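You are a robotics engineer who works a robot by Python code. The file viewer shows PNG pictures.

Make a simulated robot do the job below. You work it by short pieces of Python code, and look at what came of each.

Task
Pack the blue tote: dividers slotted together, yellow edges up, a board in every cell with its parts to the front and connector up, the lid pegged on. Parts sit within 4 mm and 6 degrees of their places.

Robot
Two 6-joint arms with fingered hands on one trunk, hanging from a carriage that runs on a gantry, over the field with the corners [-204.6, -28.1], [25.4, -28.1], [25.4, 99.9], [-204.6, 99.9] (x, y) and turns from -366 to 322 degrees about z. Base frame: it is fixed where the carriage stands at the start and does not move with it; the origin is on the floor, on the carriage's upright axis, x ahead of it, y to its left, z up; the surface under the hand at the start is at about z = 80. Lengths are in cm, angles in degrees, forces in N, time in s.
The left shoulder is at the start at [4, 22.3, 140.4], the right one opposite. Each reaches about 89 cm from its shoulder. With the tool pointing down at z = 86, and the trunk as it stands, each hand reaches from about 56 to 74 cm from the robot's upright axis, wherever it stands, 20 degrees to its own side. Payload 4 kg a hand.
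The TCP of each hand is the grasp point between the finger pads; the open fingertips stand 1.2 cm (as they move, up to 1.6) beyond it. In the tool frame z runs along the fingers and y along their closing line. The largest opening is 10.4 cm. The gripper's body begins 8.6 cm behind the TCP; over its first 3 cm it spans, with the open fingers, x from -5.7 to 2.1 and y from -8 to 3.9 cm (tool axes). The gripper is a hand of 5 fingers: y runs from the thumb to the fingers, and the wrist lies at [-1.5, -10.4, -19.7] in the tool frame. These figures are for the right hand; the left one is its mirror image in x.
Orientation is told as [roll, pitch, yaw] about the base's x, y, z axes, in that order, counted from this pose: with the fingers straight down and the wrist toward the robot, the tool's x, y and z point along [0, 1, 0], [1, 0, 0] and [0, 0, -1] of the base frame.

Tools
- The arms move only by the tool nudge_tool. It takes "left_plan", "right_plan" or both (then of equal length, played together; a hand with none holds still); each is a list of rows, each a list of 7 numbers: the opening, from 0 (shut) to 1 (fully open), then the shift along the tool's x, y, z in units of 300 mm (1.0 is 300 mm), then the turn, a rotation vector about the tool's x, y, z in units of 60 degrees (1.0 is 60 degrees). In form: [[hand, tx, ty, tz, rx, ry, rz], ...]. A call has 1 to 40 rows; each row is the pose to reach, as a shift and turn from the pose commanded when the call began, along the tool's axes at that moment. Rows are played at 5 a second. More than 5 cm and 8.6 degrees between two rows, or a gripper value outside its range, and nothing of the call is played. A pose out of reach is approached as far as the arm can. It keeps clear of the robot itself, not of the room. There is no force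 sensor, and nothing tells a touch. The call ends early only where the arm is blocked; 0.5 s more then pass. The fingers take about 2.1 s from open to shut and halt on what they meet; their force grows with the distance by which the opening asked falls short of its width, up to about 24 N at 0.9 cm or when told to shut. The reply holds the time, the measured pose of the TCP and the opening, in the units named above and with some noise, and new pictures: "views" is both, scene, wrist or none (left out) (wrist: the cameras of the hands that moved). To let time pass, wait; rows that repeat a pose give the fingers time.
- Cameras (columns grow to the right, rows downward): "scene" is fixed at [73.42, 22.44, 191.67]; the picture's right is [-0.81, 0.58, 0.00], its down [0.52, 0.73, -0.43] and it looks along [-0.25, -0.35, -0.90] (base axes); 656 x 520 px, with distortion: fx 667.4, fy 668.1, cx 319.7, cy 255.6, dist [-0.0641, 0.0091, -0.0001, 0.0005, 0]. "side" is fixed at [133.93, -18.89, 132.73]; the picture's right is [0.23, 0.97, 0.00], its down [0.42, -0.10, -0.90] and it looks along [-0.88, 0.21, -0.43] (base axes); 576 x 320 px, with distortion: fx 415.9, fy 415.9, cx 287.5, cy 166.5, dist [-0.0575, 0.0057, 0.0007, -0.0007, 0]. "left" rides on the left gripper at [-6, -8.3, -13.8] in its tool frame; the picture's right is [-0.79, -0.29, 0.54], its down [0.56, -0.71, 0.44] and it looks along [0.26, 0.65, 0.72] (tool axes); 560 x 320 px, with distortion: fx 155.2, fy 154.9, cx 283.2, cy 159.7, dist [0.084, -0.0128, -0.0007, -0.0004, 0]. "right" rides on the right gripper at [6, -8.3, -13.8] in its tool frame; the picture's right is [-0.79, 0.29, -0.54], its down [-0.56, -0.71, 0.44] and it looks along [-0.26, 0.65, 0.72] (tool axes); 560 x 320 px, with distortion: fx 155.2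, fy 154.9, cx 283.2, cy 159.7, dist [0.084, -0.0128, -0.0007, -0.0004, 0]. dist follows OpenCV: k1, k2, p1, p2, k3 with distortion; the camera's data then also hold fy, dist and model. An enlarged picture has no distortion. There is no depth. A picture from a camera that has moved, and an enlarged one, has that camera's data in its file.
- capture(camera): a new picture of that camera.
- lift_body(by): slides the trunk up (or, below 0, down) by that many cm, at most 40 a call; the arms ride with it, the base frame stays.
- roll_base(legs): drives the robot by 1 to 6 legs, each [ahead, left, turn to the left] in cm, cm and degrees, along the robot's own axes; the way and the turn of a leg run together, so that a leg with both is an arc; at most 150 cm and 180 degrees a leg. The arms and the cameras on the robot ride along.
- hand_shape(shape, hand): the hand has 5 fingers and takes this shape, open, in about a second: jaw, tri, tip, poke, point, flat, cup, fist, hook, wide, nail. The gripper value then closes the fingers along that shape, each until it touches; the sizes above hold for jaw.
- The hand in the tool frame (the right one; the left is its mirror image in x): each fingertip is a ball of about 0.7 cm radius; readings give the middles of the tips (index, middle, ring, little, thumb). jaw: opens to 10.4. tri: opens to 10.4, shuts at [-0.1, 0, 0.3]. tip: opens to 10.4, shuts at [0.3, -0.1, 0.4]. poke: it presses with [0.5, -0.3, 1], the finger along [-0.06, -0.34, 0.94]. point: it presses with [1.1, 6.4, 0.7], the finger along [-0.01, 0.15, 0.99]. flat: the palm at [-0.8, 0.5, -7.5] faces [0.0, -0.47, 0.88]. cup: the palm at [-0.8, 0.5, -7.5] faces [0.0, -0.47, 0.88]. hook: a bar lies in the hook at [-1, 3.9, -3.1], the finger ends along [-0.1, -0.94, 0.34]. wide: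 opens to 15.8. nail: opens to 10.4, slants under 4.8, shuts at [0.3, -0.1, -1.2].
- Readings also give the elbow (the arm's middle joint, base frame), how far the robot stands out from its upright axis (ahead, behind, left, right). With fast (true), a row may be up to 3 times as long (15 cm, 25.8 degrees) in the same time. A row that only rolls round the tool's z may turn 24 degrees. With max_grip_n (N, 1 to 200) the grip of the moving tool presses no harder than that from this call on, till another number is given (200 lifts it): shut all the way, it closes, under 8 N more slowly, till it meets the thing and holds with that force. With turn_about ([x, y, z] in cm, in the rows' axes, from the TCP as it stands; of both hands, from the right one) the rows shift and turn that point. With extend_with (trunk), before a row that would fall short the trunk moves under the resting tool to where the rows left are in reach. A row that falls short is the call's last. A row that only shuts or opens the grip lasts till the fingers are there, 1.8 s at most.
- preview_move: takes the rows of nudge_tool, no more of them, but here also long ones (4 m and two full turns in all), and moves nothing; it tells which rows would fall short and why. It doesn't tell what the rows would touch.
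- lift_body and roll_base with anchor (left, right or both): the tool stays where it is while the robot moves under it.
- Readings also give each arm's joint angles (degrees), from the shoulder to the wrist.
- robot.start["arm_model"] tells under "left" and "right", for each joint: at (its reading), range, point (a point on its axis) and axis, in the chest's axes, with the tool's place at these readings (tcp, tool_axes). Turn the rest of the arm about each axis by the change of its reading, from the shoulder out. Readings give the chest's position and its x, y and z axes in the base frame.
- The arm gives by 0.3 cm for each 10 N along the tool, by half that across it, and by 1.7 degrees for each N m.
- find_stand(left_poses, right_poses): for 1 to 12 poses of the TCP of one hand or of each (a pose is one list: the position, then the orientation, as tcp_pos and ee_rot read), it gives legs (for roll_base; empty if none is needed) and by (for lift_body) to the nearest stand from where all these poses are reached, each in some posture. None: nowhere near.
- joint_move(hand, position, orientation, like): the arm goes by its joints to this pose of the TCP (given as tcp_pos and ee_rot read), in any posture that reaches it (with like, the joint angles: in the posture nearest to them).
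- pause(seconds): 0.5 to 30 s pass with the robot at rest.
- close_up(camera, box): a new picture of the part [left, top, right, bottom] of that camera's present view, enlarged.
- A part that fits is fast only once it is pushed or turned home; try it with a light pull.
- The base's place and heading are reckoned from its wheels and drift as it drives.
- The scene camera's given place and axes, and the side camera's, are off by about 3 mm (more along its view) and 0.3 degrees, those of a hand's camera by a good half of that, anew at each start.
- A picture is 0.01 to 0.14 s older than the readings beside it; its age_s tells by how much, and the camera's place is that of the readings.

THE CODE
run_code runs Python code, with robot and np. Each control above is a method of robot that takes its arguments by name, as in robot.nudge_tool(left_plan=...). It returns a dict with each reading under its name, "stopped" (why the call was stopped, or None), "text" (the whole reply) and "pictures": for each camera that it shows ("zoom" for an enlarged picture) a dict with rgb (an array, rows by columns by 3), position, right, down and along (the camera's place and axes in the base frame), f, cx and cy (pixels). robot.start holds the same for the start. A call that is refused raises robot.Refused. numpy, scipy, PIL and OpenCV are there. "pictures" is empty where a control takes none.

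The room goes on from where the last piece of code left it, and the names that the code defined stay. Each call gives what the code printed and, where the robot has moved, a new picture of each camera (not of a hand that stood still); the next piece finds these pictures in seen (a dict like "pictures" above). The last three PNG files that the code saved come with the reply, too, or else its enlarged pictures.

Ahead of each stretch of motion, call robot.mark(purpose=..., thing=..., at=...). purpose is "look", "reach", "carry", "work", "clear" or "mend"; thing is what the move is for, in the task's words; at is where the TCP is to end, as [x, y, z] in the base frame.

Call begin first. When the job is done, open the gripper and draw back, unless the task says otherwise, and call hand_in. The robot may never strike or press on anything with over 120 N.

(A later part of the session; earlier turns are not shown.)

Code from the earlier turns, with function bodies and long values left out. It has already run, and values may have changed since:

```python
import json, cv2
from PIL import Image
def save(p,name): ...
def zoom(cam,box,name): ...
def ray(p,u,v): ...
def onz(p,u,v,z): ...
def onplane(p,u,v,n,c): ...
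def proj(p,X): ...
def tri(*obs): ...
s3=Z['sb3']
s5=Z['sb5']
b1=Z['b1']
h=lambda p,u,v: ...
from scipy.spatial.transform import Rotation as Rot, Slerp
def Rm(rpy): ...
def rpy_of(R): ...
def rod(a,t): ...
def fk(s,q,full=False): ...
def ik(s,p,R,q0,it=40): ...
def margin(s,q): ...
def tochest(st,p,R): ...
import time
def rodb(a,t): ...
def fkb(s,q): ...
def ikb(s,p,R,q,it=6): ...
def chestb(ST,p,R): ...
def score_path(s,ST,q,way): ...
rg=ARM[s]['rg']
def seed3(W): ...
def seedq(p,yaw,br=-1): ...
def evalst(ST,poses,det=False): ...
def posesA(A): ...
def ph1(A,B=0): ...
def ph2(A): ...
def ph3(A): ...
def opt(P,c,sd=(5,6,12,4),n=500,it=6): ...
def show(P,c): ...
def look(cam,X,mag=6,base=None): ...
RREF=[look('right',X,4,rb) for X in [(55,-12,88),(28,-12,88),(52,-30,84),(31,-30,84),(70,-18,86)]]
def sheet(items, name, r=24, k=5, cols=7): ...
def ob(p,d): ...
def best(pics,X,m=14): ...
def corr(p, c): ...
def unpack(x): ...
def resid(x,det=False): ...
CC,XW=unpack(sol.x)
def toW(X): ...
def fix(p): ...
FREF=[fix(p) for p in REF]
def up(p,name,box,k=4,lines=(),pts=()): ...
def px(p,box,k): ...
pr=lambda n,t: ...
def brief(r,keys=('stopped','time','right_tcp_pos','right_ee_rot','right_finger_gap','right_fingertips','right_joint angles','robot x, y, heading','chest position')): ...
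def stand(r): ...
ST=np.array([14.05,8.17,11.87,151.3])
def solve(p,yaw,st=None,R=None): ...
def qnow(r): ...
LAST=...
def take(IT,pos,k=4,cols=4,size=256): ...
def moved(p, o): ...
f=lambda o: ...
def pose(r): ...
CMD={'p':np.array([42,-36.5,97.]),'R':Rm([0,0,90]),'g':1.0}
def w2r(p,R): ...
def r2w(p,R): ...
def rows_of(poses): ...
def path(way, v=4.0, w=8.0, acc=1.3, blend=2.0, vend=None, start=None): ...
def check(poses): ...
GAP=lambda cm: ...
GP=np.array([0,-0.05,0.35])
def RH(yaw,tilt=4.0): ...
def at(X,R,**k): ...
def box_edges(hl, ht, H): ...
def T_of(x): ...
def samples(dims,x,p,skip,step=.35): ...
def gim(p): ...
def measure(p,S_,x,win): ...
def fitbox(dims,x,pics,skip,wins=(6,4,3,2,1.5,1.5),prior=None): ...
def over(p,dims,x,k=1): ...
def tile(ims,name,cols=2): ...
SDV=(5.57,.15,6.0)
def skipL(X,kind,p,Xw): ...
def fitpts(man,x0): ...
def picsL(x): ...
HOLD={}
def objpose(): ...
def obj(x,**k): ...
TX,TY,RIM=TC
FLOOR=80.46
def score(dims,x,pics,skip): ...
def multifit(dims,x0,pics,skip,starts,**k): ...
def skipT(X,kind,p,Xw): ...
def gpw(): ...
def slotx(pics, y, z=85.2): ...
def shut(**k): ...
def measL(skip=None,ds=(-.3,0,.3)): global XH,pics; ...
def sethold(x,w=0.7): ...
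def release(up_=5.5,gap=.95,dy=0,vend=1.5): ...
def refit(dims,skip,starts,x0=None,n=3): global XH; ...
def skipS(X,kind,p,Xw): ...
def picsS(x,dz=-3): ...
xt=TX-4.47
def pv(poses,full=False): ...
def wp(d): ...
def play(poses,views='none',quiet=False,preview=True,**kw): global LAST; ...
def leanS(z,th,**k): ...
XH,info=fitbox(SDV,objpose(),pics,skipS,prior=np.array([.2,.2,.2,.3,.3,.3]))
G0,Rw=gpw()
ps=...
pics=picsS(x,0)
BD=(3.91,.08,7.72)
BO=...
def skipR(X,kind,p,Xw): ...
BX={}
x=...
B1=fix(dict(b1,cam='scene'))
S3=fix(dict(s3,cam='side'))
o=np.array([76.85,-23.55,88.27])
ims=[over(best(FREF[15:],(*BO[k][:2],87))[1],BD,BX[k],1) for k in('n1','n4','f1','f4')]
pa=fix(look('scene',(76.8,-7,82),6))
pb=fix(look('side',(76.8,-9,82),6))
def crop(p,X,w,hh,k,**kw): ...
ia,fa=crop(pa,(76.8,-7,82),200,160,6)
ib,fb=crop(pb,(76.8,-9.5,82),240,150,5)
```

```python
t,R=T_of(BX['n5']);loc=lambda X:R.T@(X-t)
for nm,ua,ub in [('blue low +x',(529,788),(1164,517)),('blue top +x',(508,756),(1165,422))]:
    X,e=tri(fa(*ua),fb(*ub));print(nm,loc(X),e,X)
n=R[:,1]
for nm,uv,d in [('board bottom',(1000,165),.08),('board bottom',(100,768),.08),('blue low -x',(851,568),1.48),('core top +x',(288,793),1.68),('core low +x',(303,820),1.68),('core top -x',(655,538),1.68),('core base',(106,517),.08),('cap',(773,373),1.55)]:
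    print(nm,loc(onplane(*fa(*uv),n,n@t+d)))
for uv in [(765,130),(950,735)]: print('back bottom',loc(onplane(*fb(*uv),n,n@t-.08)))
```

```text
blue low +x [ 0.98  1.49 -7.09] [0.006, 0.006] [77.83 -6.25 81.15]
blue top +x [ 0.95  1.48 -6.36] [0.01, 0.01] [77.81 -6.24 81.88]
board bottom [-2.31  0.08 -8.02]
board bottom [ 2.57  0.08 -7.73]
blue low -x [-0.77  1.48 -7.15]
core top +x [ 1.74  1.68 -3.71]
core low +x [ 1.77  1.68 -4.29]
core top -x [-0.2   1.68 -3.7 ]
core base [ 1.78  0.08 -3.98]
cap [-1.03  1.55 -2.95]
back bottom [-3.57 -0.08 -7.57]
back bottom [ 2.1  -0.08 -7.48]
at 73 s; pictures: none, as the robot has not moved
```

```python
ROWY=[TY-5.63,TY-2.75,TY+.15,TY+3.05]   # rear faces of the four rows
COLX=[TX-8.87,TX,TX+8.87]
DEP=0.55
def pickR(k): return RH(93.8-180*BO[k][2],4.8)
def reach_way(k,G0,Rw):
    x=BX[k];R=pickR(k);X=np.array([x[0],x[1],88.26-DEP]);fl=BO[k][2];way=[]
    y0=rpy_of(Rw)[2];y1=93.8-180*fl
    if abs(y1-y0)>100: way.append(at([(G0[0]+X[0])/2+2,min((G0[1]+X[1])/2,-15),93],RH((y0+y1)/2,4.8)))
    way+=[at(X+[-1.2,0,4.2],RH(y1+(4 if fl else 0),4.8)),at(X+[0,0,2.8],R),at(X+[0,0,1.6],R,v=1.5),at(X,R,v=.9)]
    return way
def carry_way(k,row,col):
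    x=BX[k];fl=BO[k][2];yw=-180*fl;tgt=np.array([COLX[col],ROWY[row]+.08+.45,96.95])
    way=[obj([x[0],x[1],91.6,0,0,yw],v=1.3),obj([x[0],x[1],95.6,0,0,yw]),obj([x[0]-2,x[1],97.6,0,0,yw+(8 if fl else 0)])]
    if fl: way.append(obj([(x[0]+tgt[0])/2+2,min((x[1]+tgt[1])/2,-16),97.8,0,0,-90]))
    way+=[obj([tgt[0]+1.5,tgt[1],97.8,0,0,-4 if fl else 0]),obj(tgt)]
    return way
def coarse(way): return [(*w2r(d['p'],d['R']),0.1) for d in way]
def nominal_hold(k):
    R=pickR(k);x=BX[k];pw=np.array([x[0],x[1],88.26-DEP])-R@GP;Ro=rod([0,0,1],-np.pi*BO[k][2]);HOLD.update(t=R.T@(np.array([x[0],x[1],88.26])-pw),R=R.T@Ro)
def dense(poses,p0,R0_):
    out=[];a=(p0,R0_)
    for p,R,g_ in poses:
        rv=Rot.from_matrix(R@a[1].T).as_rotvec();n=int(max(np.linalg.norm(p-a[0])/4,np.degrees(np.linalg.norm(rv))/10,1))
        for t in np.arange(1,n+1)/n: out.append((a[0]+(p-a[0])*t,Rot.from_rotvec(rv*t).as_matrix()@a[1],g_))
        a=(p,R)
    return out
def restand(poses,st):
    out=[];Rz=rod([0,0,1],np.radians(ST[2]))
    for p,R,g_ in poses:
        pc,Rc=tochest(st,p,R);out.append((Rz@pc+ST[[0,1,3]],Rz@Rc,g_))
    return out
def trial(k,row,col,st=None):
    nominal_hold(k);G0=np.array([45,-15,93.]);Rw=RH(45,4.8)
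    way=[at(G0+[5,-3,0],RH(0,4.8))]+reach_way(k,G0,RH(0,4.8))+carry_way(k,row,col)+[obj([COLX[col],ROWY[row]+.76,88.3])]
    ps=coarse(way)
    if st is not None: ps=restand(ps,st)
    t=pv(ps).split('\n')[0];return check(dense(ps,CMD['p'],CMD['R'])),t[:260]
for k,row,col in [('f0',1,0),('f1',0,0),('f5',0,1),('f2',2,0),('f3',3,0),('f4',1,1),('n0',2,1),('n1',3,1),('n3',1,2),('n5',3,2),('n2',0,2),('n4',2,2)]: print(k,trial(k,row,col))
```

```text
f0 ((16.6, 32, [-47.0, 40.0, 127.0, 68.0, -55.0, -73.0]), 'every row is in reach')
f1 ((14.4, 31, [-52.0, 50.0, 125.0, 73.0, -39.0, -65.0]), 'every row is in reach')
f5 ((7.9, 16, [12.0, -15.0, 68.0, -56.0, -87.0, 100.0]), "right hand would fall short: row 2, 3, 4, 5, 6, 7, 8, 9 (row 2: the arm would meet the robot's body; short by 6.1 cm and 27.0 degrees; another posture of the arm reaches the last pose; with extend_with the robot looks for a place from which the rows are in rea")
f2 ((-99.0, 14, [45.0, 22.0, 6.0, 59.0, -76.0, -127.0]), 'right hand would fall short: row 5 (row 5: the arm is stretched; short by 0.7 cm and 0.0 degrees; another posture of the arm reaches the last pose; with extend_with the robot looks for a place from which the rows are in reach)')
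f3 ((14.8, 24, [-40.0, 20.0, 129.0, 56.0, -74.0, -76.0]), 'every row is in reach')
f4 ((21.0, 0, [-43.0, -2.0, 111.0, -14.0, -27.0, 18.0]), 'every row is in reach')
n0 ((-99.0, 10, [29.0, 29.0, 44.0, 68.0, -86.0, -102.0]), 'right hand would fall short: row 2, 3, 4, 5, 6, 7, 8 (row 2: the arm is stretched; short by 5.0 cm and 17.0 degrees; another posture of the arm reaches the last pose; with extend_with the robot looks for a place from which the rows are in reach)')
n1 ((-99.0, 10, [52.0, 25.0, 2.0, 60.0, -76.0, -121.0]), 'right hand would fall short: row 2, 3, 4, 5, 6, 7, 8 (row 2: the arm is stretched; short by 4.0 cm and 15.0 degrees; another posture of the arm reaches the last pose; with extend_with the robot looks for a place from which the rows are in reach)')
n3 ((-99.0, 11, [41.0, 18.0, 31.0, 55.0, -85.0, -108.0]), 'right hand would fall short: row 2, 3, 4, 5, 6, 7 (row 2: the arm is stretched; short by 2.7 cm and 8.0 degrees; another posture of the arm reaches the last pose; with extend_with the robot looks for a place from which the rows are in reach)')
n5 ((-99.0, 11, [35.0, 12.0, 44.0, 51.0, -80.0, -98.0]), 'right hand would fall short: row 2, 3, 4, 5, 6, 7 (row 2: the arm is stretched; short by 1.8 cm and 6.0 degrees; another posture of the arm reaches the last pose; with extend_with the robot looks for a place from which the rows are in reach)')
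n2 ((-135.0, 33, [76.0, 29.0, -63.0, -299.0, -54.0, 195.0]), 'right hand would fall short: row 3, 4, 5, 6 (row 3: joint 3 at its end (1 is at the shoulder); short by 0.9 cm and 2.0 degrees; another posture of the arm reaches the last pose; with extend_with the robot looks for a place from which the rows are in reach)')
n4 ((-99.0, 11, [46.0, -5.0, 6.0, -46.0, -71.0, 126.0]), 'right hand would fall short: row 3, 4, 5, 6 (row 3: joint 3 at its end (1 is at the shoulder); short by 1.7 cm and 4.0 degrees; another posture of the arm reaches the last pose; with extend_with the robot looks for a place from which the rows are in reach)')
at 73 s; pictures: scene, side
```

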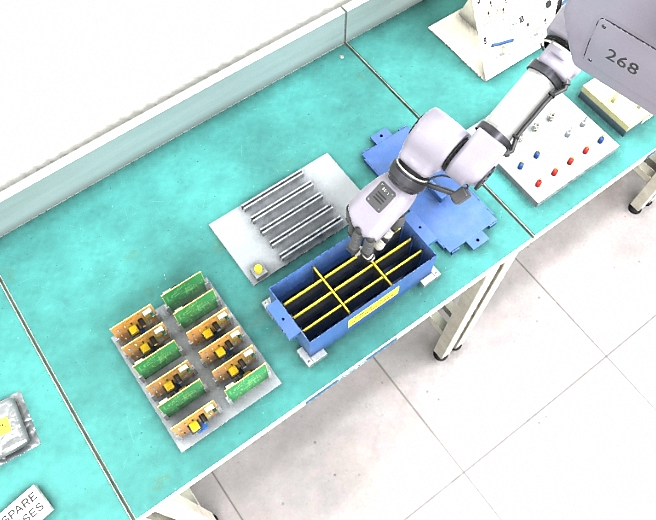

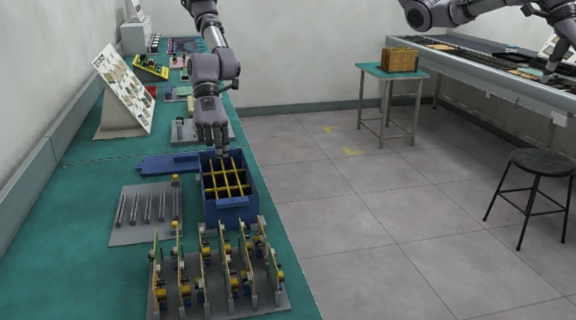

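```python
def evalst(ST_,poses,det=False):
    out=[];qs=[]
    for w in poses:
        R_=RH(w[3],4.8);p,R=chestb(ST_,np.array(w[:3])-R_@GP,R_)
        q,e,J,P=ikb('right',p,R,seedq(p,w[3]-ST_[:,2]),7)
        m=np.minimum(q-rg[:,0],rg[:,1]-q).min(1);m=np.minimum(m,-q[:,4]-5);m=np.minimum(m,(q[:,2]-15)*.6);m=np.minimum(m,(q[:,1]+10)*1.5);m[e>0.3]=-99
        out.append(m);qs.append(q)
    return (np.array(out),np.array(qs)) if det else np.min(out,0)
a,b=93.8,-86.2
def both(P): return [[x,y,z,yw] for x,y,yw in P for z in(87.7,97.1)]
base_=[(76.85,-27.5,a),(76.85,-7.6,a),(66.9,-19.6,a),(42,-17,a),(42,-8.4,a),(50.85,-8.4,a),(76.85,-19.8,b)]
for nm,ex in [('all flipped at pick',[(76.85,-11.8,b),(66.9,-7.8,b)]),('f5 flipped at place',[(76.85,-11.8,b),(66.9,-7.8,a),(50.85,-17,b)]),('both at place',[(66.9,-7.8,a),(50.85,-17,b),(42,-17,b)])]:
    P=both(base_+ex)+[[58,-17,97,0]]
    c,v=opt(P,[22,8,15,149],n=400);print(nm,c,v)
    if nm.startswith('all'): show(P,c);S2a=c
```

```text
all flipped at pick [ 16.13  -4.04  37.27 150.92] 5.668804191502488
[76.85, -27.5, 87.7, 93.8] [6.] [[  20.   41.   26.   88.  -74. -117.]]
[76.85, -27.5, 97.1, 93.8] [32.] [[ -6.  56.  68. 104. -67. -92.]]
[76.85, -7.6, 87.7, 93.8] [24.] [[ 16.  26.  54.  70. -66. -88.]]
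[76.85, -7.6, 97.1, 93.8] [40.] [[  7.  33.  81.  71. -71. -68.]]
[66.9, -19.6, 87.7, 93.8] [39.] [[-14.  40.  80.  88. -56. -86.]]
[66.9, -19.6, 97.1, 93.8] [39.] [[-27.  58. 100.  96. -46. -72.]]
[42, -17, 87.7, 93.8] [18.] [[-48.  23. 112.  64. -42. -77.]]
[42, -17, 97.1, 93.8] [6.] [[-60.  35. 131.  55. -37. -57.]]
[42, -8.4, 87.7, 93.8] [25.] [[-39.   7. 113.  47. -54. -73.]]
[42, -8.4, 97.1, 93.8] [12.] [[-46.   9. 132.  42. -61. -61.]]
[50.85, -8.4, 87.7, 93.8] [37.] [[-29.  17. 106.  55. -55. -69.]]
[50.85, -8.4, 97.1, 93.8] [19.] [[-35.  25. 125.  52. -59. -52.]]
[76.85, -19.8, 87.7, -86.2] [18.] [[ 18.  11.  46. -26. -86. 125.]]
[76.85, -19.8, 97.1, -86.2] [11.] [[  12.   14.   71.  -23. -104.  117.]]
[76.85, -11.8, 87.7, -86.2] [10.] [[ 27.   4.  32. -31. -85. 131.]]
[76.85, -11.8, 97.1, -86.2] [11.] [[  20.    5.   62.  -31. -104.  119.]]
[66.9, -7.8, 87.7, -86.2] [8.] [[ 13.  -5.  55. -38. -95. 132.]]
[66.9, -7.8, 97.1, -86.2] [6.] [[   9.   -6.   77.  -41. -109.  120.]]
[58, -17, 97, 0] [23.] [[-39.   5. 117. -31. -48.  57.]]
f5 flipped at place [ 20.61  -1.    42.63 154.16] -2.3726847453565796
both at place [ 13.06  -2.48  44.41 147.69] -12.499602367920128
at 73 s; pictures: none, as the robot has not moved
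```

```python
for k,row,col in [('f5',0,1),('f2',1,1),('n0',2,1),('n1',3,1),('n3',1,2),('n5',3,2),('n2',0,2),('n4',2,2)]: print(k,trial(k,row,col,S2a)[1][:150])
k='f0';robot.mark(purpose='reach',thing='board',at=[66.9,-27.7,88])
G0,Rw=gpw();way=reach_way(k,G0,Rw);way[0]['g']=GAP(1.1)
ps=path(way,v=4.5,blend=1.0);print(len(ps),check(ps));r=play(ps)
hs=fix(look('side',BX[k][:3],6));up(hs,'a.png',(0,0,576,320),2)
hr=look('right',r2w(*pose(r))[0],4);up(hr,'c.png',(0,0,560,318),2)
```

```text
f5 every row is in reach
f2 every row is in reach
n0 every row is in reach
n1 every row is in reach
n3 every row is in reach
n5 every row is in reach
n2 every row is in reach
n4 every row is in reach
16 (16.0, 0, [-47.0, -7.0, 111.0, -18.0, -22.0, 19.0])
t 77.1 rows 16 W [ 66.78 -27.94  88.07] err [-0.11 -0.19  0.01] [-0.19 -0.11 -0.03] gap 1.06 q [ 17.   7.  46. -37. -72. 111.]
at 77 s; pictures: scene, right, side, a.png, c.png
```

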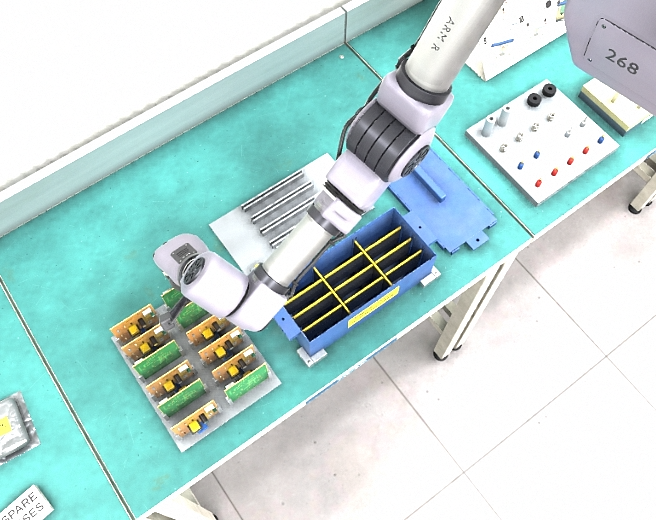

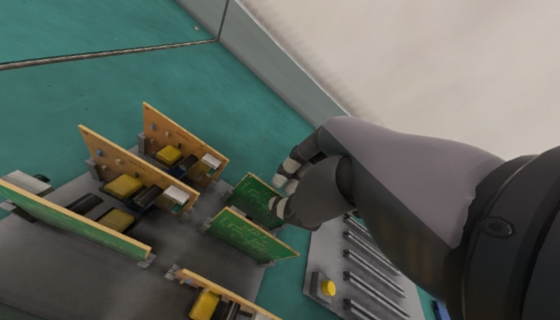

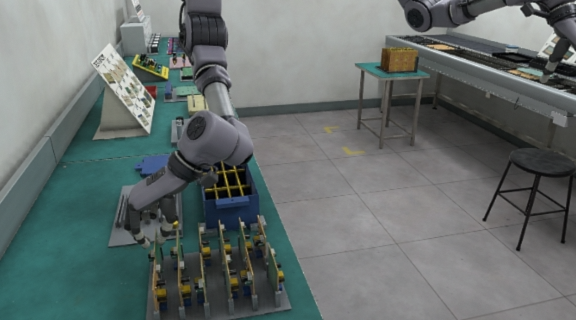

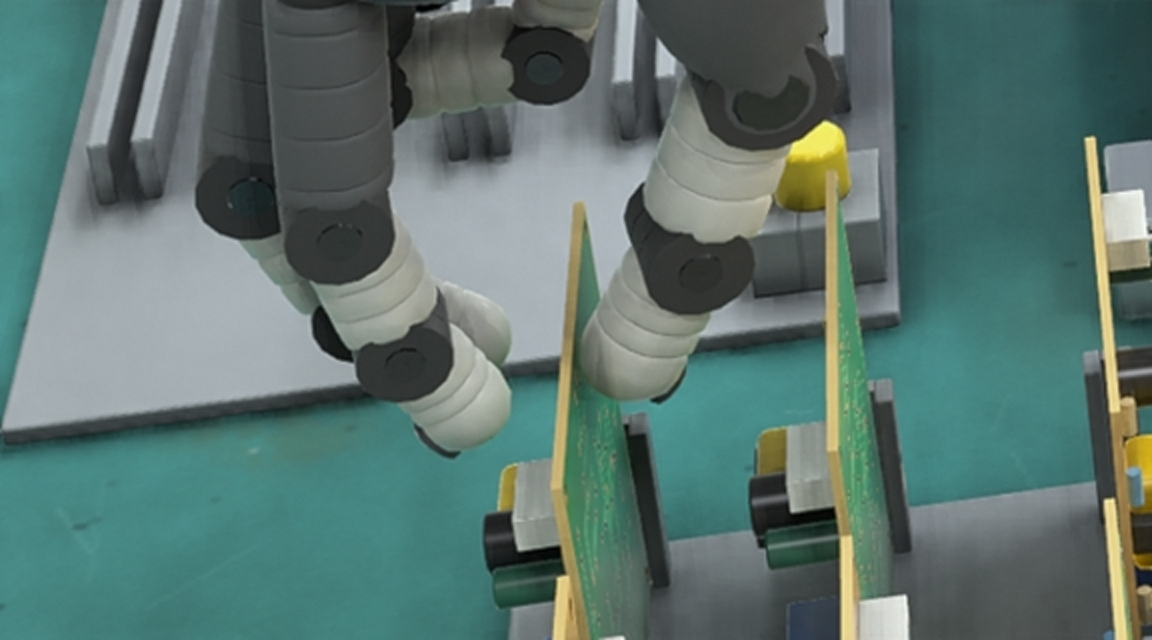

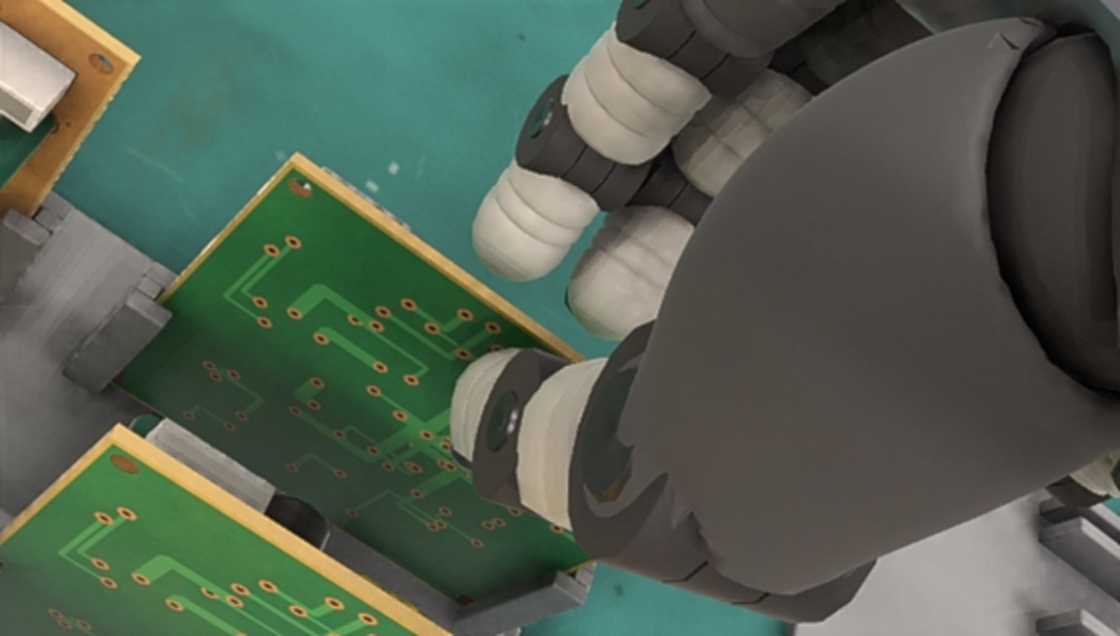

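```python
pw,Rw=r2w(CMD['p'],CMD['R']);tips=[pw+Rw@np.array(t) for t in LAST['right_fingertips']]
print('thumb',onplane(hs,634/2,352/2,[1,0,0],tips[4][0]-.1)-tips[4],'index',onplane(hs,466/2,403/2,[1,0,0],tips[0][0]-.1)-tips[0])
p,R=pose(LAST);print(R.T@(hr['position']-p),[R.T@hr[a] for a in('right','down','along')])
# nominal camera mount, averaged
MOUNT=dict(position=np.array([6,-8.3,-13.8]))
Ms=[]
for z_,(pp,rr) in [(RREF[0],pose(robot.start)),(hr,pose(LAST))]:
    Ms.append((rr.T@(z_['position']-pp),rr.T@np.array([z_['right'],z_['down'],z_['along']]).T))
print(Ms)
MP=np.mean([m[0] for m in Ms],0);MR=Rot.from_matrix([m[1] for m in Ms]).mean().as_matrix()
def cmdcam(z_):
    pw,Rw=r2w(CMD['p'],CMD['R']);q=dict(z_);q['position']=pw+Rw@MP;q['right'],q['down'],q['along']=(Rw@MR).T;q.pop('g',None);return corr(q,CC['right'])
def skipW(X,kind,p,Xw):
    if p['cam']!='right': return False
    if kind=='top': return X[0]*WS>-.3
    if kind=='end': return X[0]*WS>0 or X[2]<-4
    return X[0]*WS>1 or abs(X[0])>3.2
def wristfit(k):
    global WS
    WS=-1 if BO[k][2] else 1
    pw,Rw=r2w(CMD['p'],CMD['R']);z_=cmdcam(look('right',pw+Rw@[1.5,0,2.5],4))
    res=multifit(BD,BX[k],[z_],skipW,[np.array([dx,dy,0,0,0,0]) for dx in(-.25,.25) for dy in(-.35,0,.35)],wins=(8,6,4,3,2,2),prior=np.array([.4,.4,.15,.3,.3,.3]))
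    return z_,res
z_,res=wristfit('f0')
for a_ in res[:3]: print(round(a_[0]),a_[1]-BX['f0'],a_[2])
Image.fromarray(over(z_,BD,res[0][1],2)).save('a.png')
```

```text
thumb [-0.1  -0.33 -0.04] index [-0.1  -0.3   0.01]
[  6.08  -8.46 -13.7 ] [array([-0.79,  0.29, -0.54]), array([-0.56, -0.7 ,  0.44]), array([-0.26,  0.65,  0.72])]
[(array([  6.11,  -8.31, -13.84]), array([[-0.79, -0.56, -0.26],
       [ 0.29, -0.71,  0.64],
       [-0.54,  0.43,  0.72]])), (array([  6.08,  -8.46, -13.7 ]), array([[-0.79, -0.56, -0.26],
       [ 0.29, -0.7 ,  0.65],
       [-0.54,  0.44,  0.72]]))]
35 [-0.    0.4  -0.19 -0.03  0.07  0.08] {'n': 31, 'inl': 0.87, 'med': 0.08}
35 [ 0.11  0.4  -0.2  -0.04  0.08  0.08] {'n': 31, 'inl': 0.84, 'med': 0.13}
23 [ 0.05 -0.03  0.02  0.03  0.04  0.03] {'n': 15, 'inl': 1.0, 'med': 0.13}
at 77 s; pictures: a.png
```

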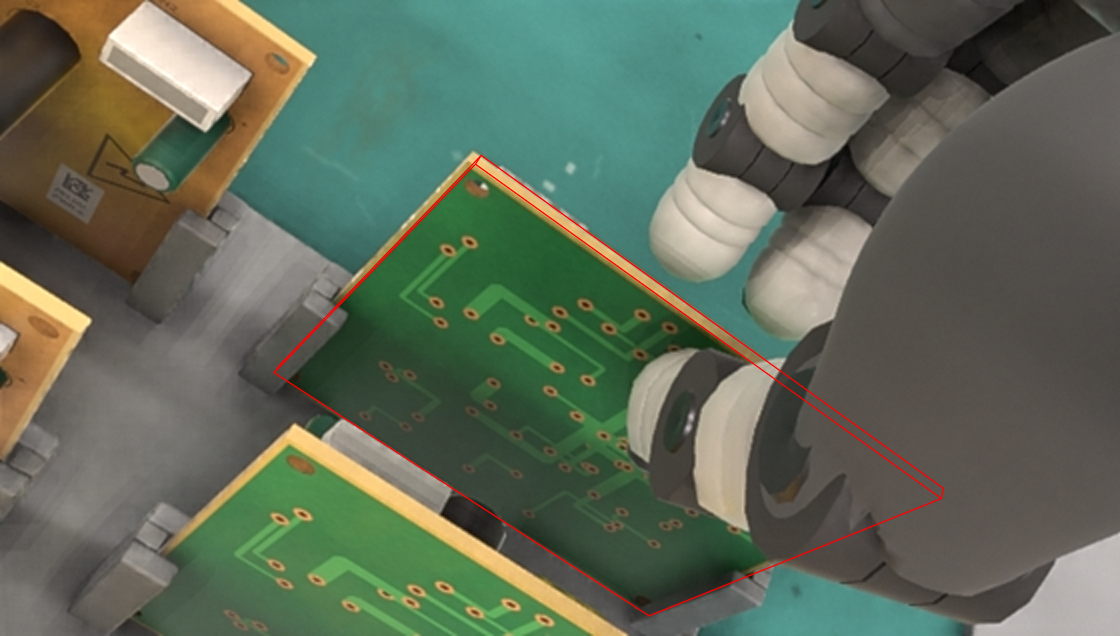

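```python
OFF=np.array([-0.1,0.12,0.12,-0.2])
r=play([(CMD['p']+[.05,.3,0],CMD['R'],GAP(.8)),(CMD['p']+[.05,.3,0],CMD['R'],0.0)],max_grip_n=12);print(r['right_fingertips'])
def bhold(k): 
    x=BX[k];pw,Rw=r2w(CMD['p'],CMD['R']);G0=pw+Rw@GP
    sethold([x[0],G0[1],88.26+.1,0,0,-179.99*BO[k][2]],w=0)
def picsB(x): return [fix(look(c,x[:3]+[0,0,-3.5],6)) for c in('scene','side')]
def skipB(X,kind,p,Xw):
    if kind=='top' and (X[0]>-2 if p['cam']=='scene' else X[0]<1.5): return True
    if kind=='bot' and abs(X[0])<1.9 and p['cam']=='scene': return True
    if Xw[2]<RIM:
        o=p['position'];Y=Xw+(o-Xw)*(RIM-Xw[2])/(o[2]-Xw[2])
        return Y[0]>TX+13.1 or Y[1]>TY+5.6 or Xw[2]<86.5
    return False
STB=[np.array([0,dy,0,ro,0,0]) for dy in(-.3,0,.3) for ro in(-2,1)]
def measB():
    global pics
    pics=picsB(objpose());refit(BD,skipB,STB,n=2);tile([over(p,BD,XH,2)[c0:c1,200:1100] for p,(c0,c1) in zip(pics,[(150,850),(0,640)])],'a.png',2)
def carry(k,row,col):
    robot.mark(purpose='carry',thing='board',at=[COLX[col],ROWY[row]+.75,88.2])
    bhold(k);ps=path(carry_way(k,row,col),v=4.5,blend=1.3);print(len(ps),check(ps));r=play(ps);print(r['right_fingertips']);measB()
carry('f0',1,0)
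```

```text
t 78.4 rows 2 W [ 66.86 -27.7   88.03] err [-0.06 -0.11 -0.03] [-0.19 -0.11 -0.03] gap 0.09 q [ 17.   7.  45. -38. -72. 111.]
[[0.55, 0.48, 0.38], [-1.05, 0.46, 0.27], [-2.59, -0.71, -5.82], [-4.14, -0.88, -6.42], [-0.07, -0.75, 0.2]]
29 (17.0, 26, [-48.0, 40.0, 127.0, 68.0, -53.0, -72.0])
t 84.6 rows 29 W [ 32.92 -14.47  96.74] err [-0.16 -0.08  0.09] [ 0.3   0.02 -0.23] gap 0.06 q [-48.  38. 126.  68. -58. -79.]
[[0.57, 0.56, 0.33], [-1.05, 0.46, 0.27], [-2.63, -0.49, -6.48], [-4.29, -0.79, -7.05], [-0.07, -0.75, 0.2]]
91 [ 32.98 -14.45  96.78   0.47  -0.48  -1.09] [-0.13 -0.04 -0.17  0.47 -0.48 -1.09] {'n': 88, 'inl': 0.69, 'med': 0.3}
91 [ 33.   -14.49  96.82  -1.89   1.75  -0.17] [-0.11 -0.08 -0.13 -1.89  1.75 -0.17] {'n': 86, 'inl': 0.72, 'med': 0.29}
at 85 s; pictures: scene, right, side, a.png
```

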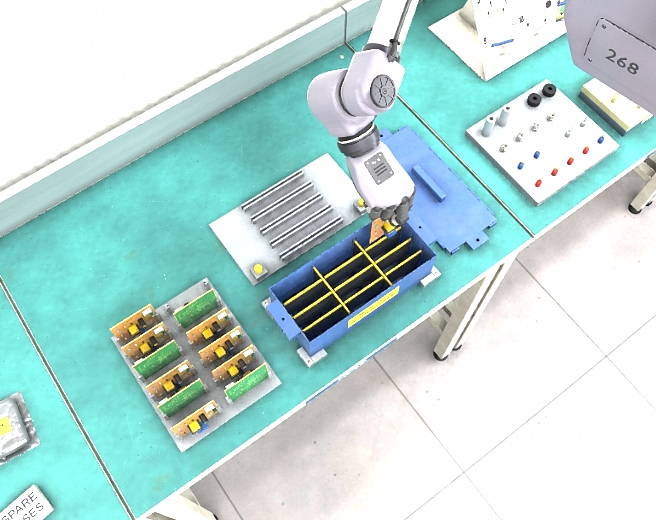

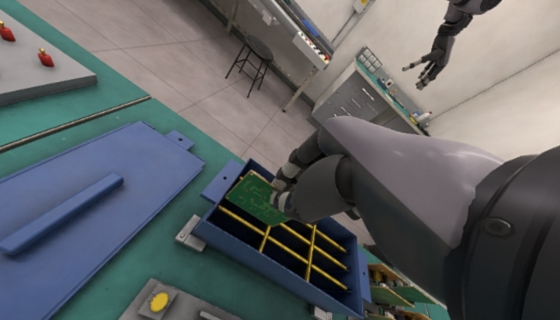

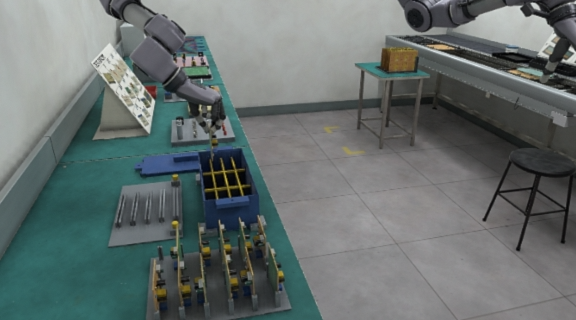

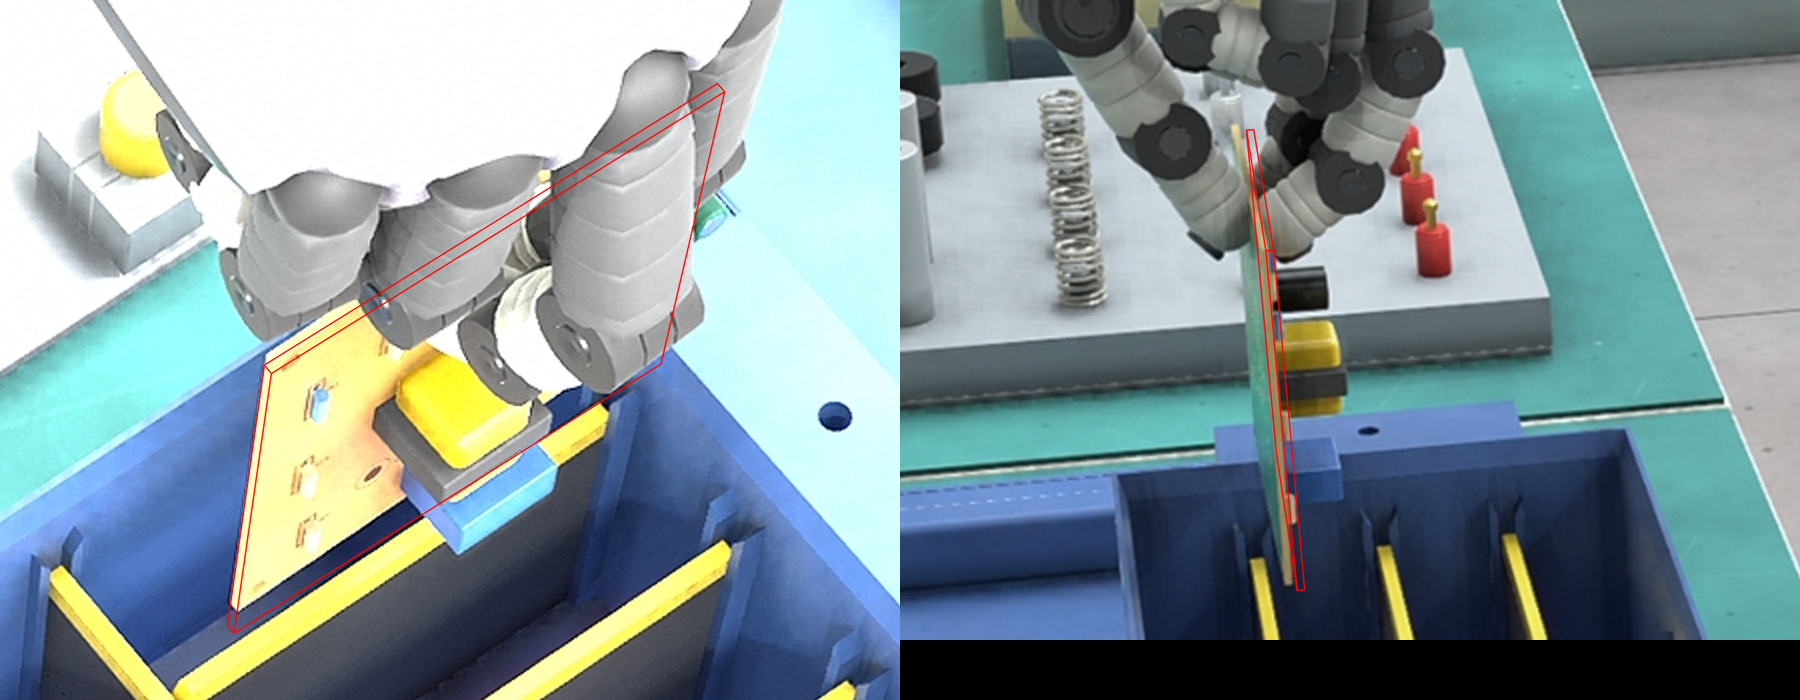

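```python
def gradim(p,sig):
    key='gr%.1f'%sig
    if key not in p:
        im=np.asarray(p['rgb'],np.float32);g_=cv2.GaussianBlur(im,(0,0),sig);p[key]=(cv2.Sobel(g_,cv2.CV_32F,1,0,ksize=1)*sig/2,cv2.Sobel(g_,cv2.CV_32F,0,1,ksize=1)*sig/2)
    return p[key]
def vis_samples(dims,x,p,skip,step=.25):
    t,R=T_of(x);out=[]
    for A_,B_,n1,n2,kind in box_edges(*dims):
        L_=np.linalg.norm(B_-A_)
        for s_ in ([L_/2] if kind=='tip' else np.arange(.15,L_-.1,step)):
            X=A_+(B_-A_)*s_/L_;v=p['position']-(R@X+t);a,b=v@(R@n1),v@(R@n2)
            if max(a,b)<0 or skip(X,kind,p,R@X+t): continue
            sil=a*b<0
            if sil or (kind=='end' and p['cam']=='side'): out.append((X,(B_-A_)/L_,(4 if kind=='tip' else 1)))
    return [np.array(z) for z in zip(*out)]
def cem(dims,x0,pics,skip,sd=(.25,.25,.15,1.5,1,1.5),n=1500,seed=0):
    rg_=np.random.default_rng(seed);x0=np.array(x0,float);sd0=np.array(sd);S_=[vis_samples(dims,x0,p,skip) for p in pics]
    def sc(Y,sig):
        Rs=Rot.from_rotvec(np.radians(Y[:,3:])).as_matrix();tot=np.zeros(len(Y))
        for p,(X,Dv,w_) in zip(pics,S_):
            Xw=np.einsum('nij,mj->nmi',Rs,X)+Y[:,None,:3];a=proj(p,Xw.reshape(-1,3)).reshape(len(Y),-1,2).astype(np.float32)
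            t,R=T_of(x0);tg=proj(p,(X+.1*Dv)@R.T+t)-proj(p,X@R.T+t);tg/=np.linalg.norm(tg,axis=1,keepdims=True)
            gx,gy=[cv2.remap(g_,a[...,0],a[...,1],cv2.INTER_LINEAR) for g_ in gradim(p,sig)]
            gn=np.linalg.norm(-gx*tg[None,:,1,None]+gy*tg[None,:,0,None],axis=2);gt=np.linalg.norm(gx*tg[None,:,0,None]+gy*tg[None,:,1,None],axis=2)
            tot+=(np.tanh(np.maximum(gn-1.5*gt,0)/(30 if p['cam']=='scene' else 15))*w_).sum(1)
        return tot-.5*(((Y-x0)/sd0)**2).sum(1)
    Y=x0+rg_.normal(size=(n*3,6))*sd0
    for it,sig in enumerate([2.5,2.5,2,2,1.5,1.5,1,1,1,.8,.8,.8]):
        s_=sc(Y,sig);E=Y[np.argsort(-s_)[:60]];bs=s_.max()
        Y=np.r_[E,E[rg_.integers(0,60,n)]+rg_.normal(size=(n,6))*sd0*.4*.78**it]
    return E[0],bs
def measB(new=True):
    global pics,XH
    if new: pics=picsB(objpose())
    res=sorted([cem(BD,objpose(),pics,skipB,seed=s_) for s_ in range(3)],key=lambda a:-a[1])
    for x,s_ in res: print(round(s_),x,x-objpose())
    XH=res[0][0];tile([over(p,BD,XH,2)[c0:c1,250:950] for p,(c0,c1) in zip(pics,[(200,840),(0,640)])],'a.png',2)
t0=time.time();measB(False);print(time.time()-t0)
```

```text
142 [ 32.89 -14.44  96.92  -0.62   0.61  -2.84] [-0.22 -0.03 -0.03 -0.62  0.61 -2.84]
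142 [ 32.88 -14.45  96.92  -0.54   0.53  -2.86] [-0.23 -0.04 -0.03 -0.54  0.53 -2.86]
142 [ 32.88 -14.44  96.92  -0.56   0.49  -2.86] [-0.23 -0.04 -0.03 -0.56  0.49 -2.86]
7.676474571228027
at 85 s; pictures: a.png
```

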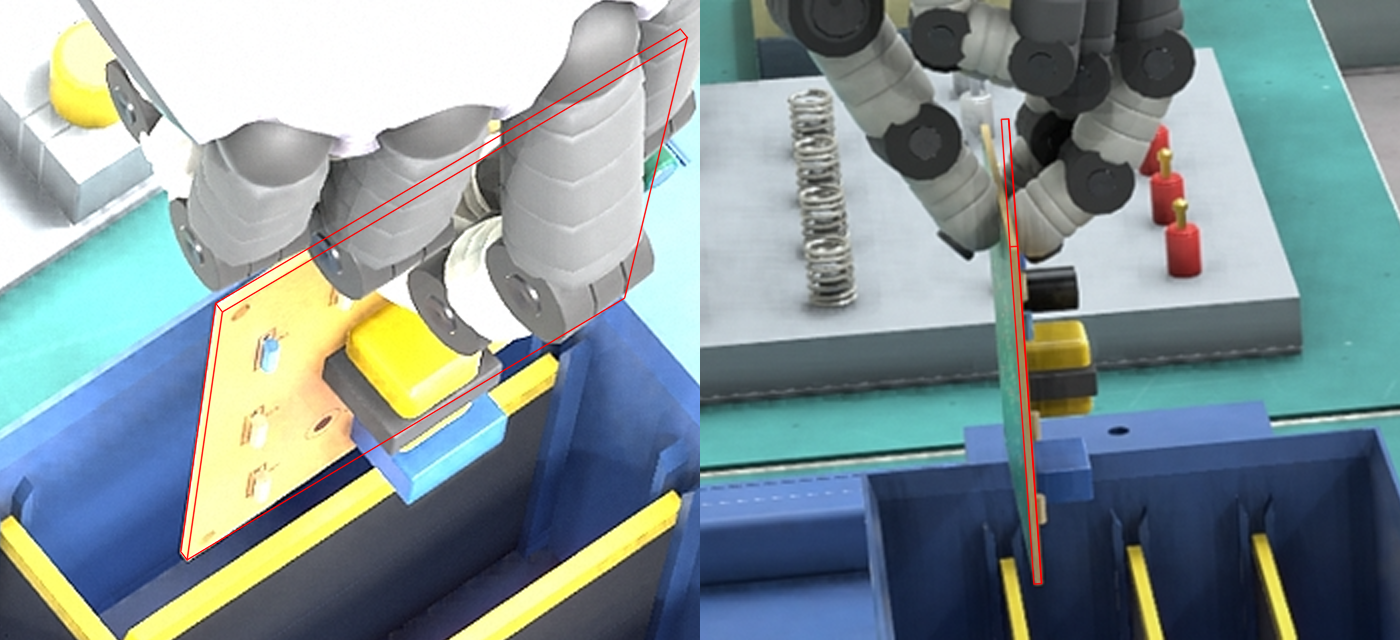

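```python
def skipB(X,kind,p,Xw):
    if kind=='top' and (X[0]<2 if p['cam']=='scene' else -1.8<X[0]<1.8): return True
    if kind in('end','tip') and X[0]<0 and p['cam']=='scene': return True
    if kind=='bot' and X[0]<1.0 and p['cam']=='scene': return True
    if Xw[2]<RIM:
        o=p['position'];Y=Xw+(o-Xw)*(RIM-Xw[2])/(o[2]-Xw[2])
        return Y[0]>TX+13.1 or Y[1]>TY+5.6 or Xw[2]<86.5
    return False
def about(x,piv,dyaw):
    t,R=T_of(x);P_=R@piv+t;Rz=rod([0,0,1],np.radians(dyaw));return np.r_[P_+Rz@(t-P_),Rot.from_matrix(Rz@R).as_rotvec(degrees=True)]
def measB(new=True):
    global pics,XH
    if new: pics=picsB(objpose())
    x,s0=max([cem(BD,objpose(),pics,skipB,sd=(.25,.25,.15,1.5,.7,2),n=800,seed=s_) for s_ in range(2)],key=lambda a:a[1])
    res=[]
    for yw in np.arange(-5,5.1,1.25):
        x0=about(x,np.array([3.9,0,0]),yw-x[5]);res.append(cem(BD,x0,pics,skipB,sd=(.08,.06,.08,.5,.5,.8),n=300))
    res.sort(key=lambda a:-a[1])
    for x,s_ in res[:3]: print(round(s_),x,x-objpose())
    XH=res[0][0];tile([over(p,BD,XH,2)[c0:c1,250:950] for p,(c0,c1) in zip(pics,[(200,840),(0,640)])],'a.png',2)
t0=time.time();measB(False);print(time.time()-t0)
```

```text
152 [ 32.84 -14.66  96.86  -0.54   0.1    0.37] [-0.27 -0.26 -0.09 -0.54  0.1   0.37]
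151 [ 32.84 -14.66  96.86  -0.56   0.09   0.39] [-0.27 -0.25 -0.09 -0.56  0.09  0.39]
145 [ 32.86 -14.67  96.86  -0.55   0.24   0.43] [-0.25 -0.26 -0.09 -0.55  0.24  0.43]
7.302018165588379
at 85 s; pictures: a.png
```

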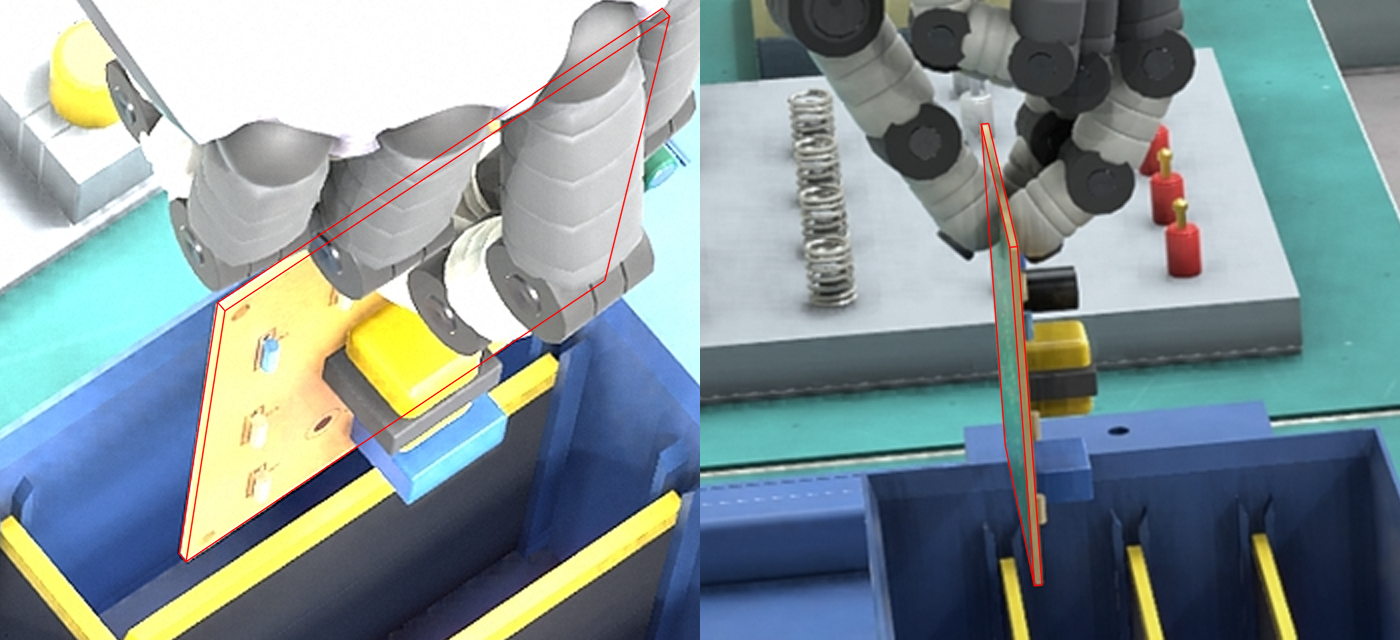

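```python
HOME=FLOOR+7.72
def put(row,col,zrel,yb=.68,gap=.9):
    sethold(XH);X=COLX[col];y1=ROWY[row]+.08+.47;y2=ROWY[row]+.08+yb
    zs_=max(zrel+.7,89.3)
    ps=path([obj([X,y1,96.3],v=.8),obj([X,y1,zs_]),obj([X,y2,zrel],v=.6)],v=1.6,blend=.25);r=play(ps)
    hs=fix(look('side',[X,y2,88.5],6));im=over(hs,BD,objpose(),1);return im
def letgo(gap=.9,z=92):
    G0,Rw=gpw();robot.mark(purpose='clear',thing='board',at=[*G0[:2],z])
    r=play([(CMD['p'],CMD['R'],GAP(gap))]+path([at(G0+[0,0,1.2],Rw,v=1.2),at([*G0[:2],z],Rw)],v=2.5,start=dict(CMD,g=GAP(gap)),vend=1.5))
def skipP(X,kind,p,Xw): return kind=='bot' or X[2]<-1.6
def rest(row,col):
    x0=np.array([COLX[col],ROWY[row]+1.15,HOME,-3,0,0]);ps_=picsS(x0,0)
    x,s_=max([cem(BD,x0,ps_,skipP,sd=(.25,.3,.08,2.5,.2,2),n=800,seed=s_) for s_ in range(3)],key=lambda a:a[1])
    print('rest',(row,col),round(s_),'top rel',x[:3]-[COLX[col],ROWY[row],HOME],x[3:]);return x,ps_
im=put(1,0,HOME+.03);letgo()
x,ps_=rest(1,0);tile([im,over(ps_[1],BD,x,1),over(ps_[0],BD,x,1),ps_[0]['rgb']],'a.png')
```

```text
t 86.7 rows 8 W [ 33.19 -13.88  88.04] err [-0.05  0.08 -0.03] [-0.25  0.22  0.15] gap 0.02 q [-38.  24. 108.  66. -64. -93.]
t 88.8 rows 4 W [ 33.2  -13.86  92.31] err [-0.04  0.1  -0.04] [-0.03 -0.06  0.12] gap 0.93 q [-43.  29. 118.  67. -62. -86.]
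rest (1, 0) 68 top rel [-0.06  1.37 -0.07] [-5.04  0.01 -0.74]
at 89 s; pictures: scene, right, side, a.png
```

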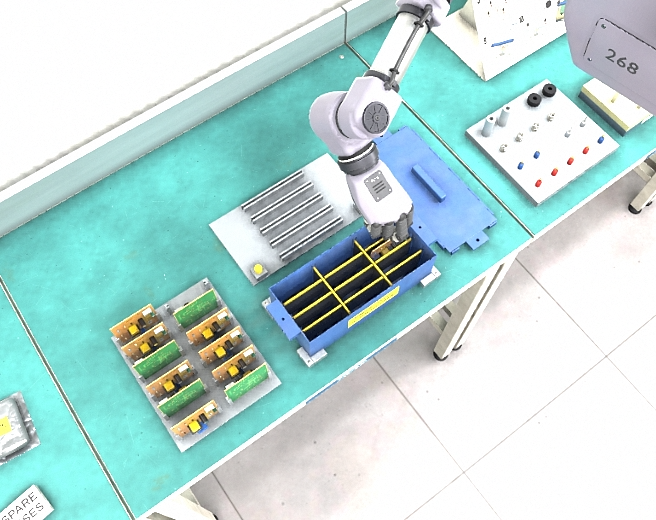

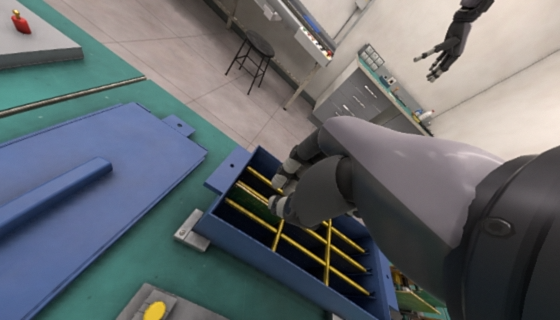

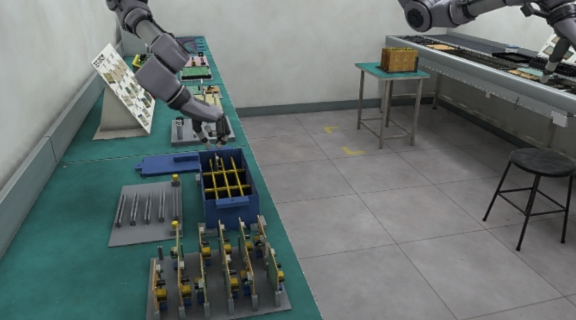

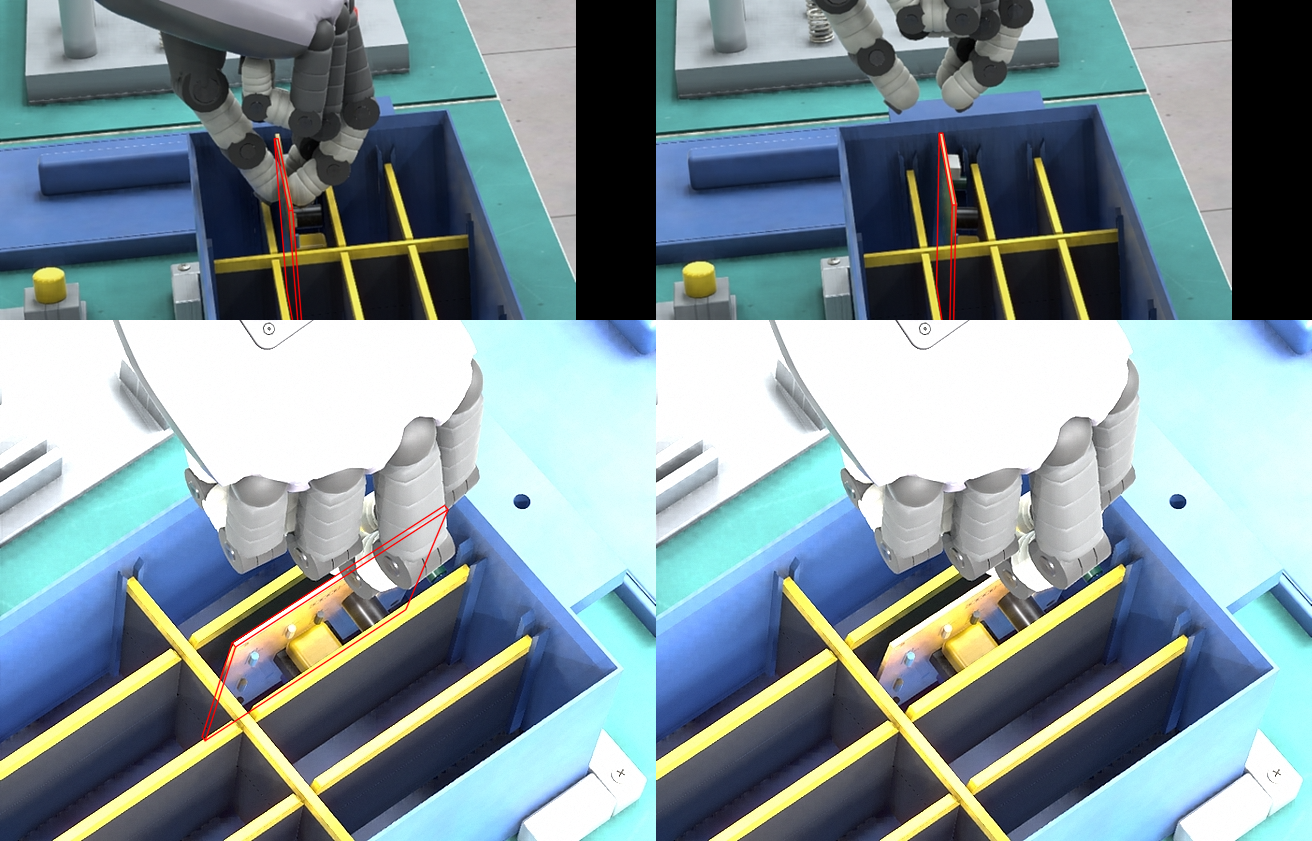

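```python
def rest(row,col):
    def sk(X,kind,p,Xw):
        if kind=='bot' or (kind=='tip' and X[2]<-1): return True
        o=p['position']
        if Xw[2]<86.46:
            Y=Xw+(o-Xw)*(86.46-Xw[2])/(o[2]-Xw[2])
            if Y[0]>COLX[col]+4.2 or Y[1]>ROWY[row]+2.5: return True
        Y=Xw+(o-Xw)*(RIM-Xw[2])/(o[2]-Xw[2])
        return Y[0]>TX+13.2 or Y[1]>TY+5.7 or (X[0]<0 and X[2]<-.8)
    x0=np.array([COLX[col],ROWY[row]+1.25,HOME-.04,-3.5,0,0]);ps_=picsS(x0,0)
    x,s_=max([cem(BD,x0,ps_,sk,sd=(.25,.3,.08,2.5,.2,2),n=800,seed=s_) for s_ in range(3)],key=lambda a:a[1])
    print('rest',(row,col),round(s_),'top rel',x[:3]-[COLX[col],ROWY[row],HOME],x[3:]);return x,ps_
x,ps_=rest(1,0)
i1,_=crop(ps_[0],x[:3]+[3,0,-2],160,160,4,lines=[(T_of(x)[1]@np.array([3.91,.08,0])+x[:3],T_of(x)[1]@np.array([3.91,.08,-7.7])+x[:3])]);i2,_=crop(ps_[1],x[:3]+[3,0,0],160,160,4)
tile([i1,i2],'b.png')
def reach(k,dy=0,dx=0):
    robot.mark(purpose='reach',thing='board',at=[*BX[k][:2],88])
    G0,Rw=gpw();way=reach_way(k,G0,Rw);way[0]['g']=GAP(1.15)
    for d in way[-4:]: d['p']=d['p']+[dx,dy,0]
    ps=path(way,v=4.5,blend=1.0);print(len(ps),check(ps));r=play(ps)
    global hs
    hs=fix(look('side',BX[k][:3],6));pw,Rw=r2w(CMD['p'],CMD['R']);tips=[pw+Rw@np.array(t) for t in LAST['right_fingertips']]
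    im=up(hs,None,(138,40,438,280),3)
    for i in(0,1,4):
        u,v=(proj(hs,tips[i])[0]-[138,40]+.5)*3-.5;cv2.circle(im,(int(round(u)),int(round(v))),int(3*(.8 if i==4 else .74)*hs['f']/np.linalg.norm(tips[i]-hs['position'])),(255,0,0),1,cv2.LINE_AA)
    Image.fromarray(im).save('a.png');print('px per cm',3*hs['f']/np.linalg.norm(tips[0]-hs['position']))
reach('f1',dy=.15)
```

```text
rest (1, 0) 73 top rel [-0.07  1.37 -0.07] [-5.75  0.   -0.73]
28 (22.9, 3, [-43.0, 31.0, 117.0, 65.0, -47.0, -69.0])
t 94.7 rows 28 W [ 66.86 -23.73  88.03] err [-0.04 -0.1  -0.03] [-0.1  -0.01 -0.  ] gap 1.3 q [ 18.   3.  46. -41. -74. 112.]
px per cm 90.5070702640376
at 95 s; pictures: scene, right, side, b.png, a.png
```

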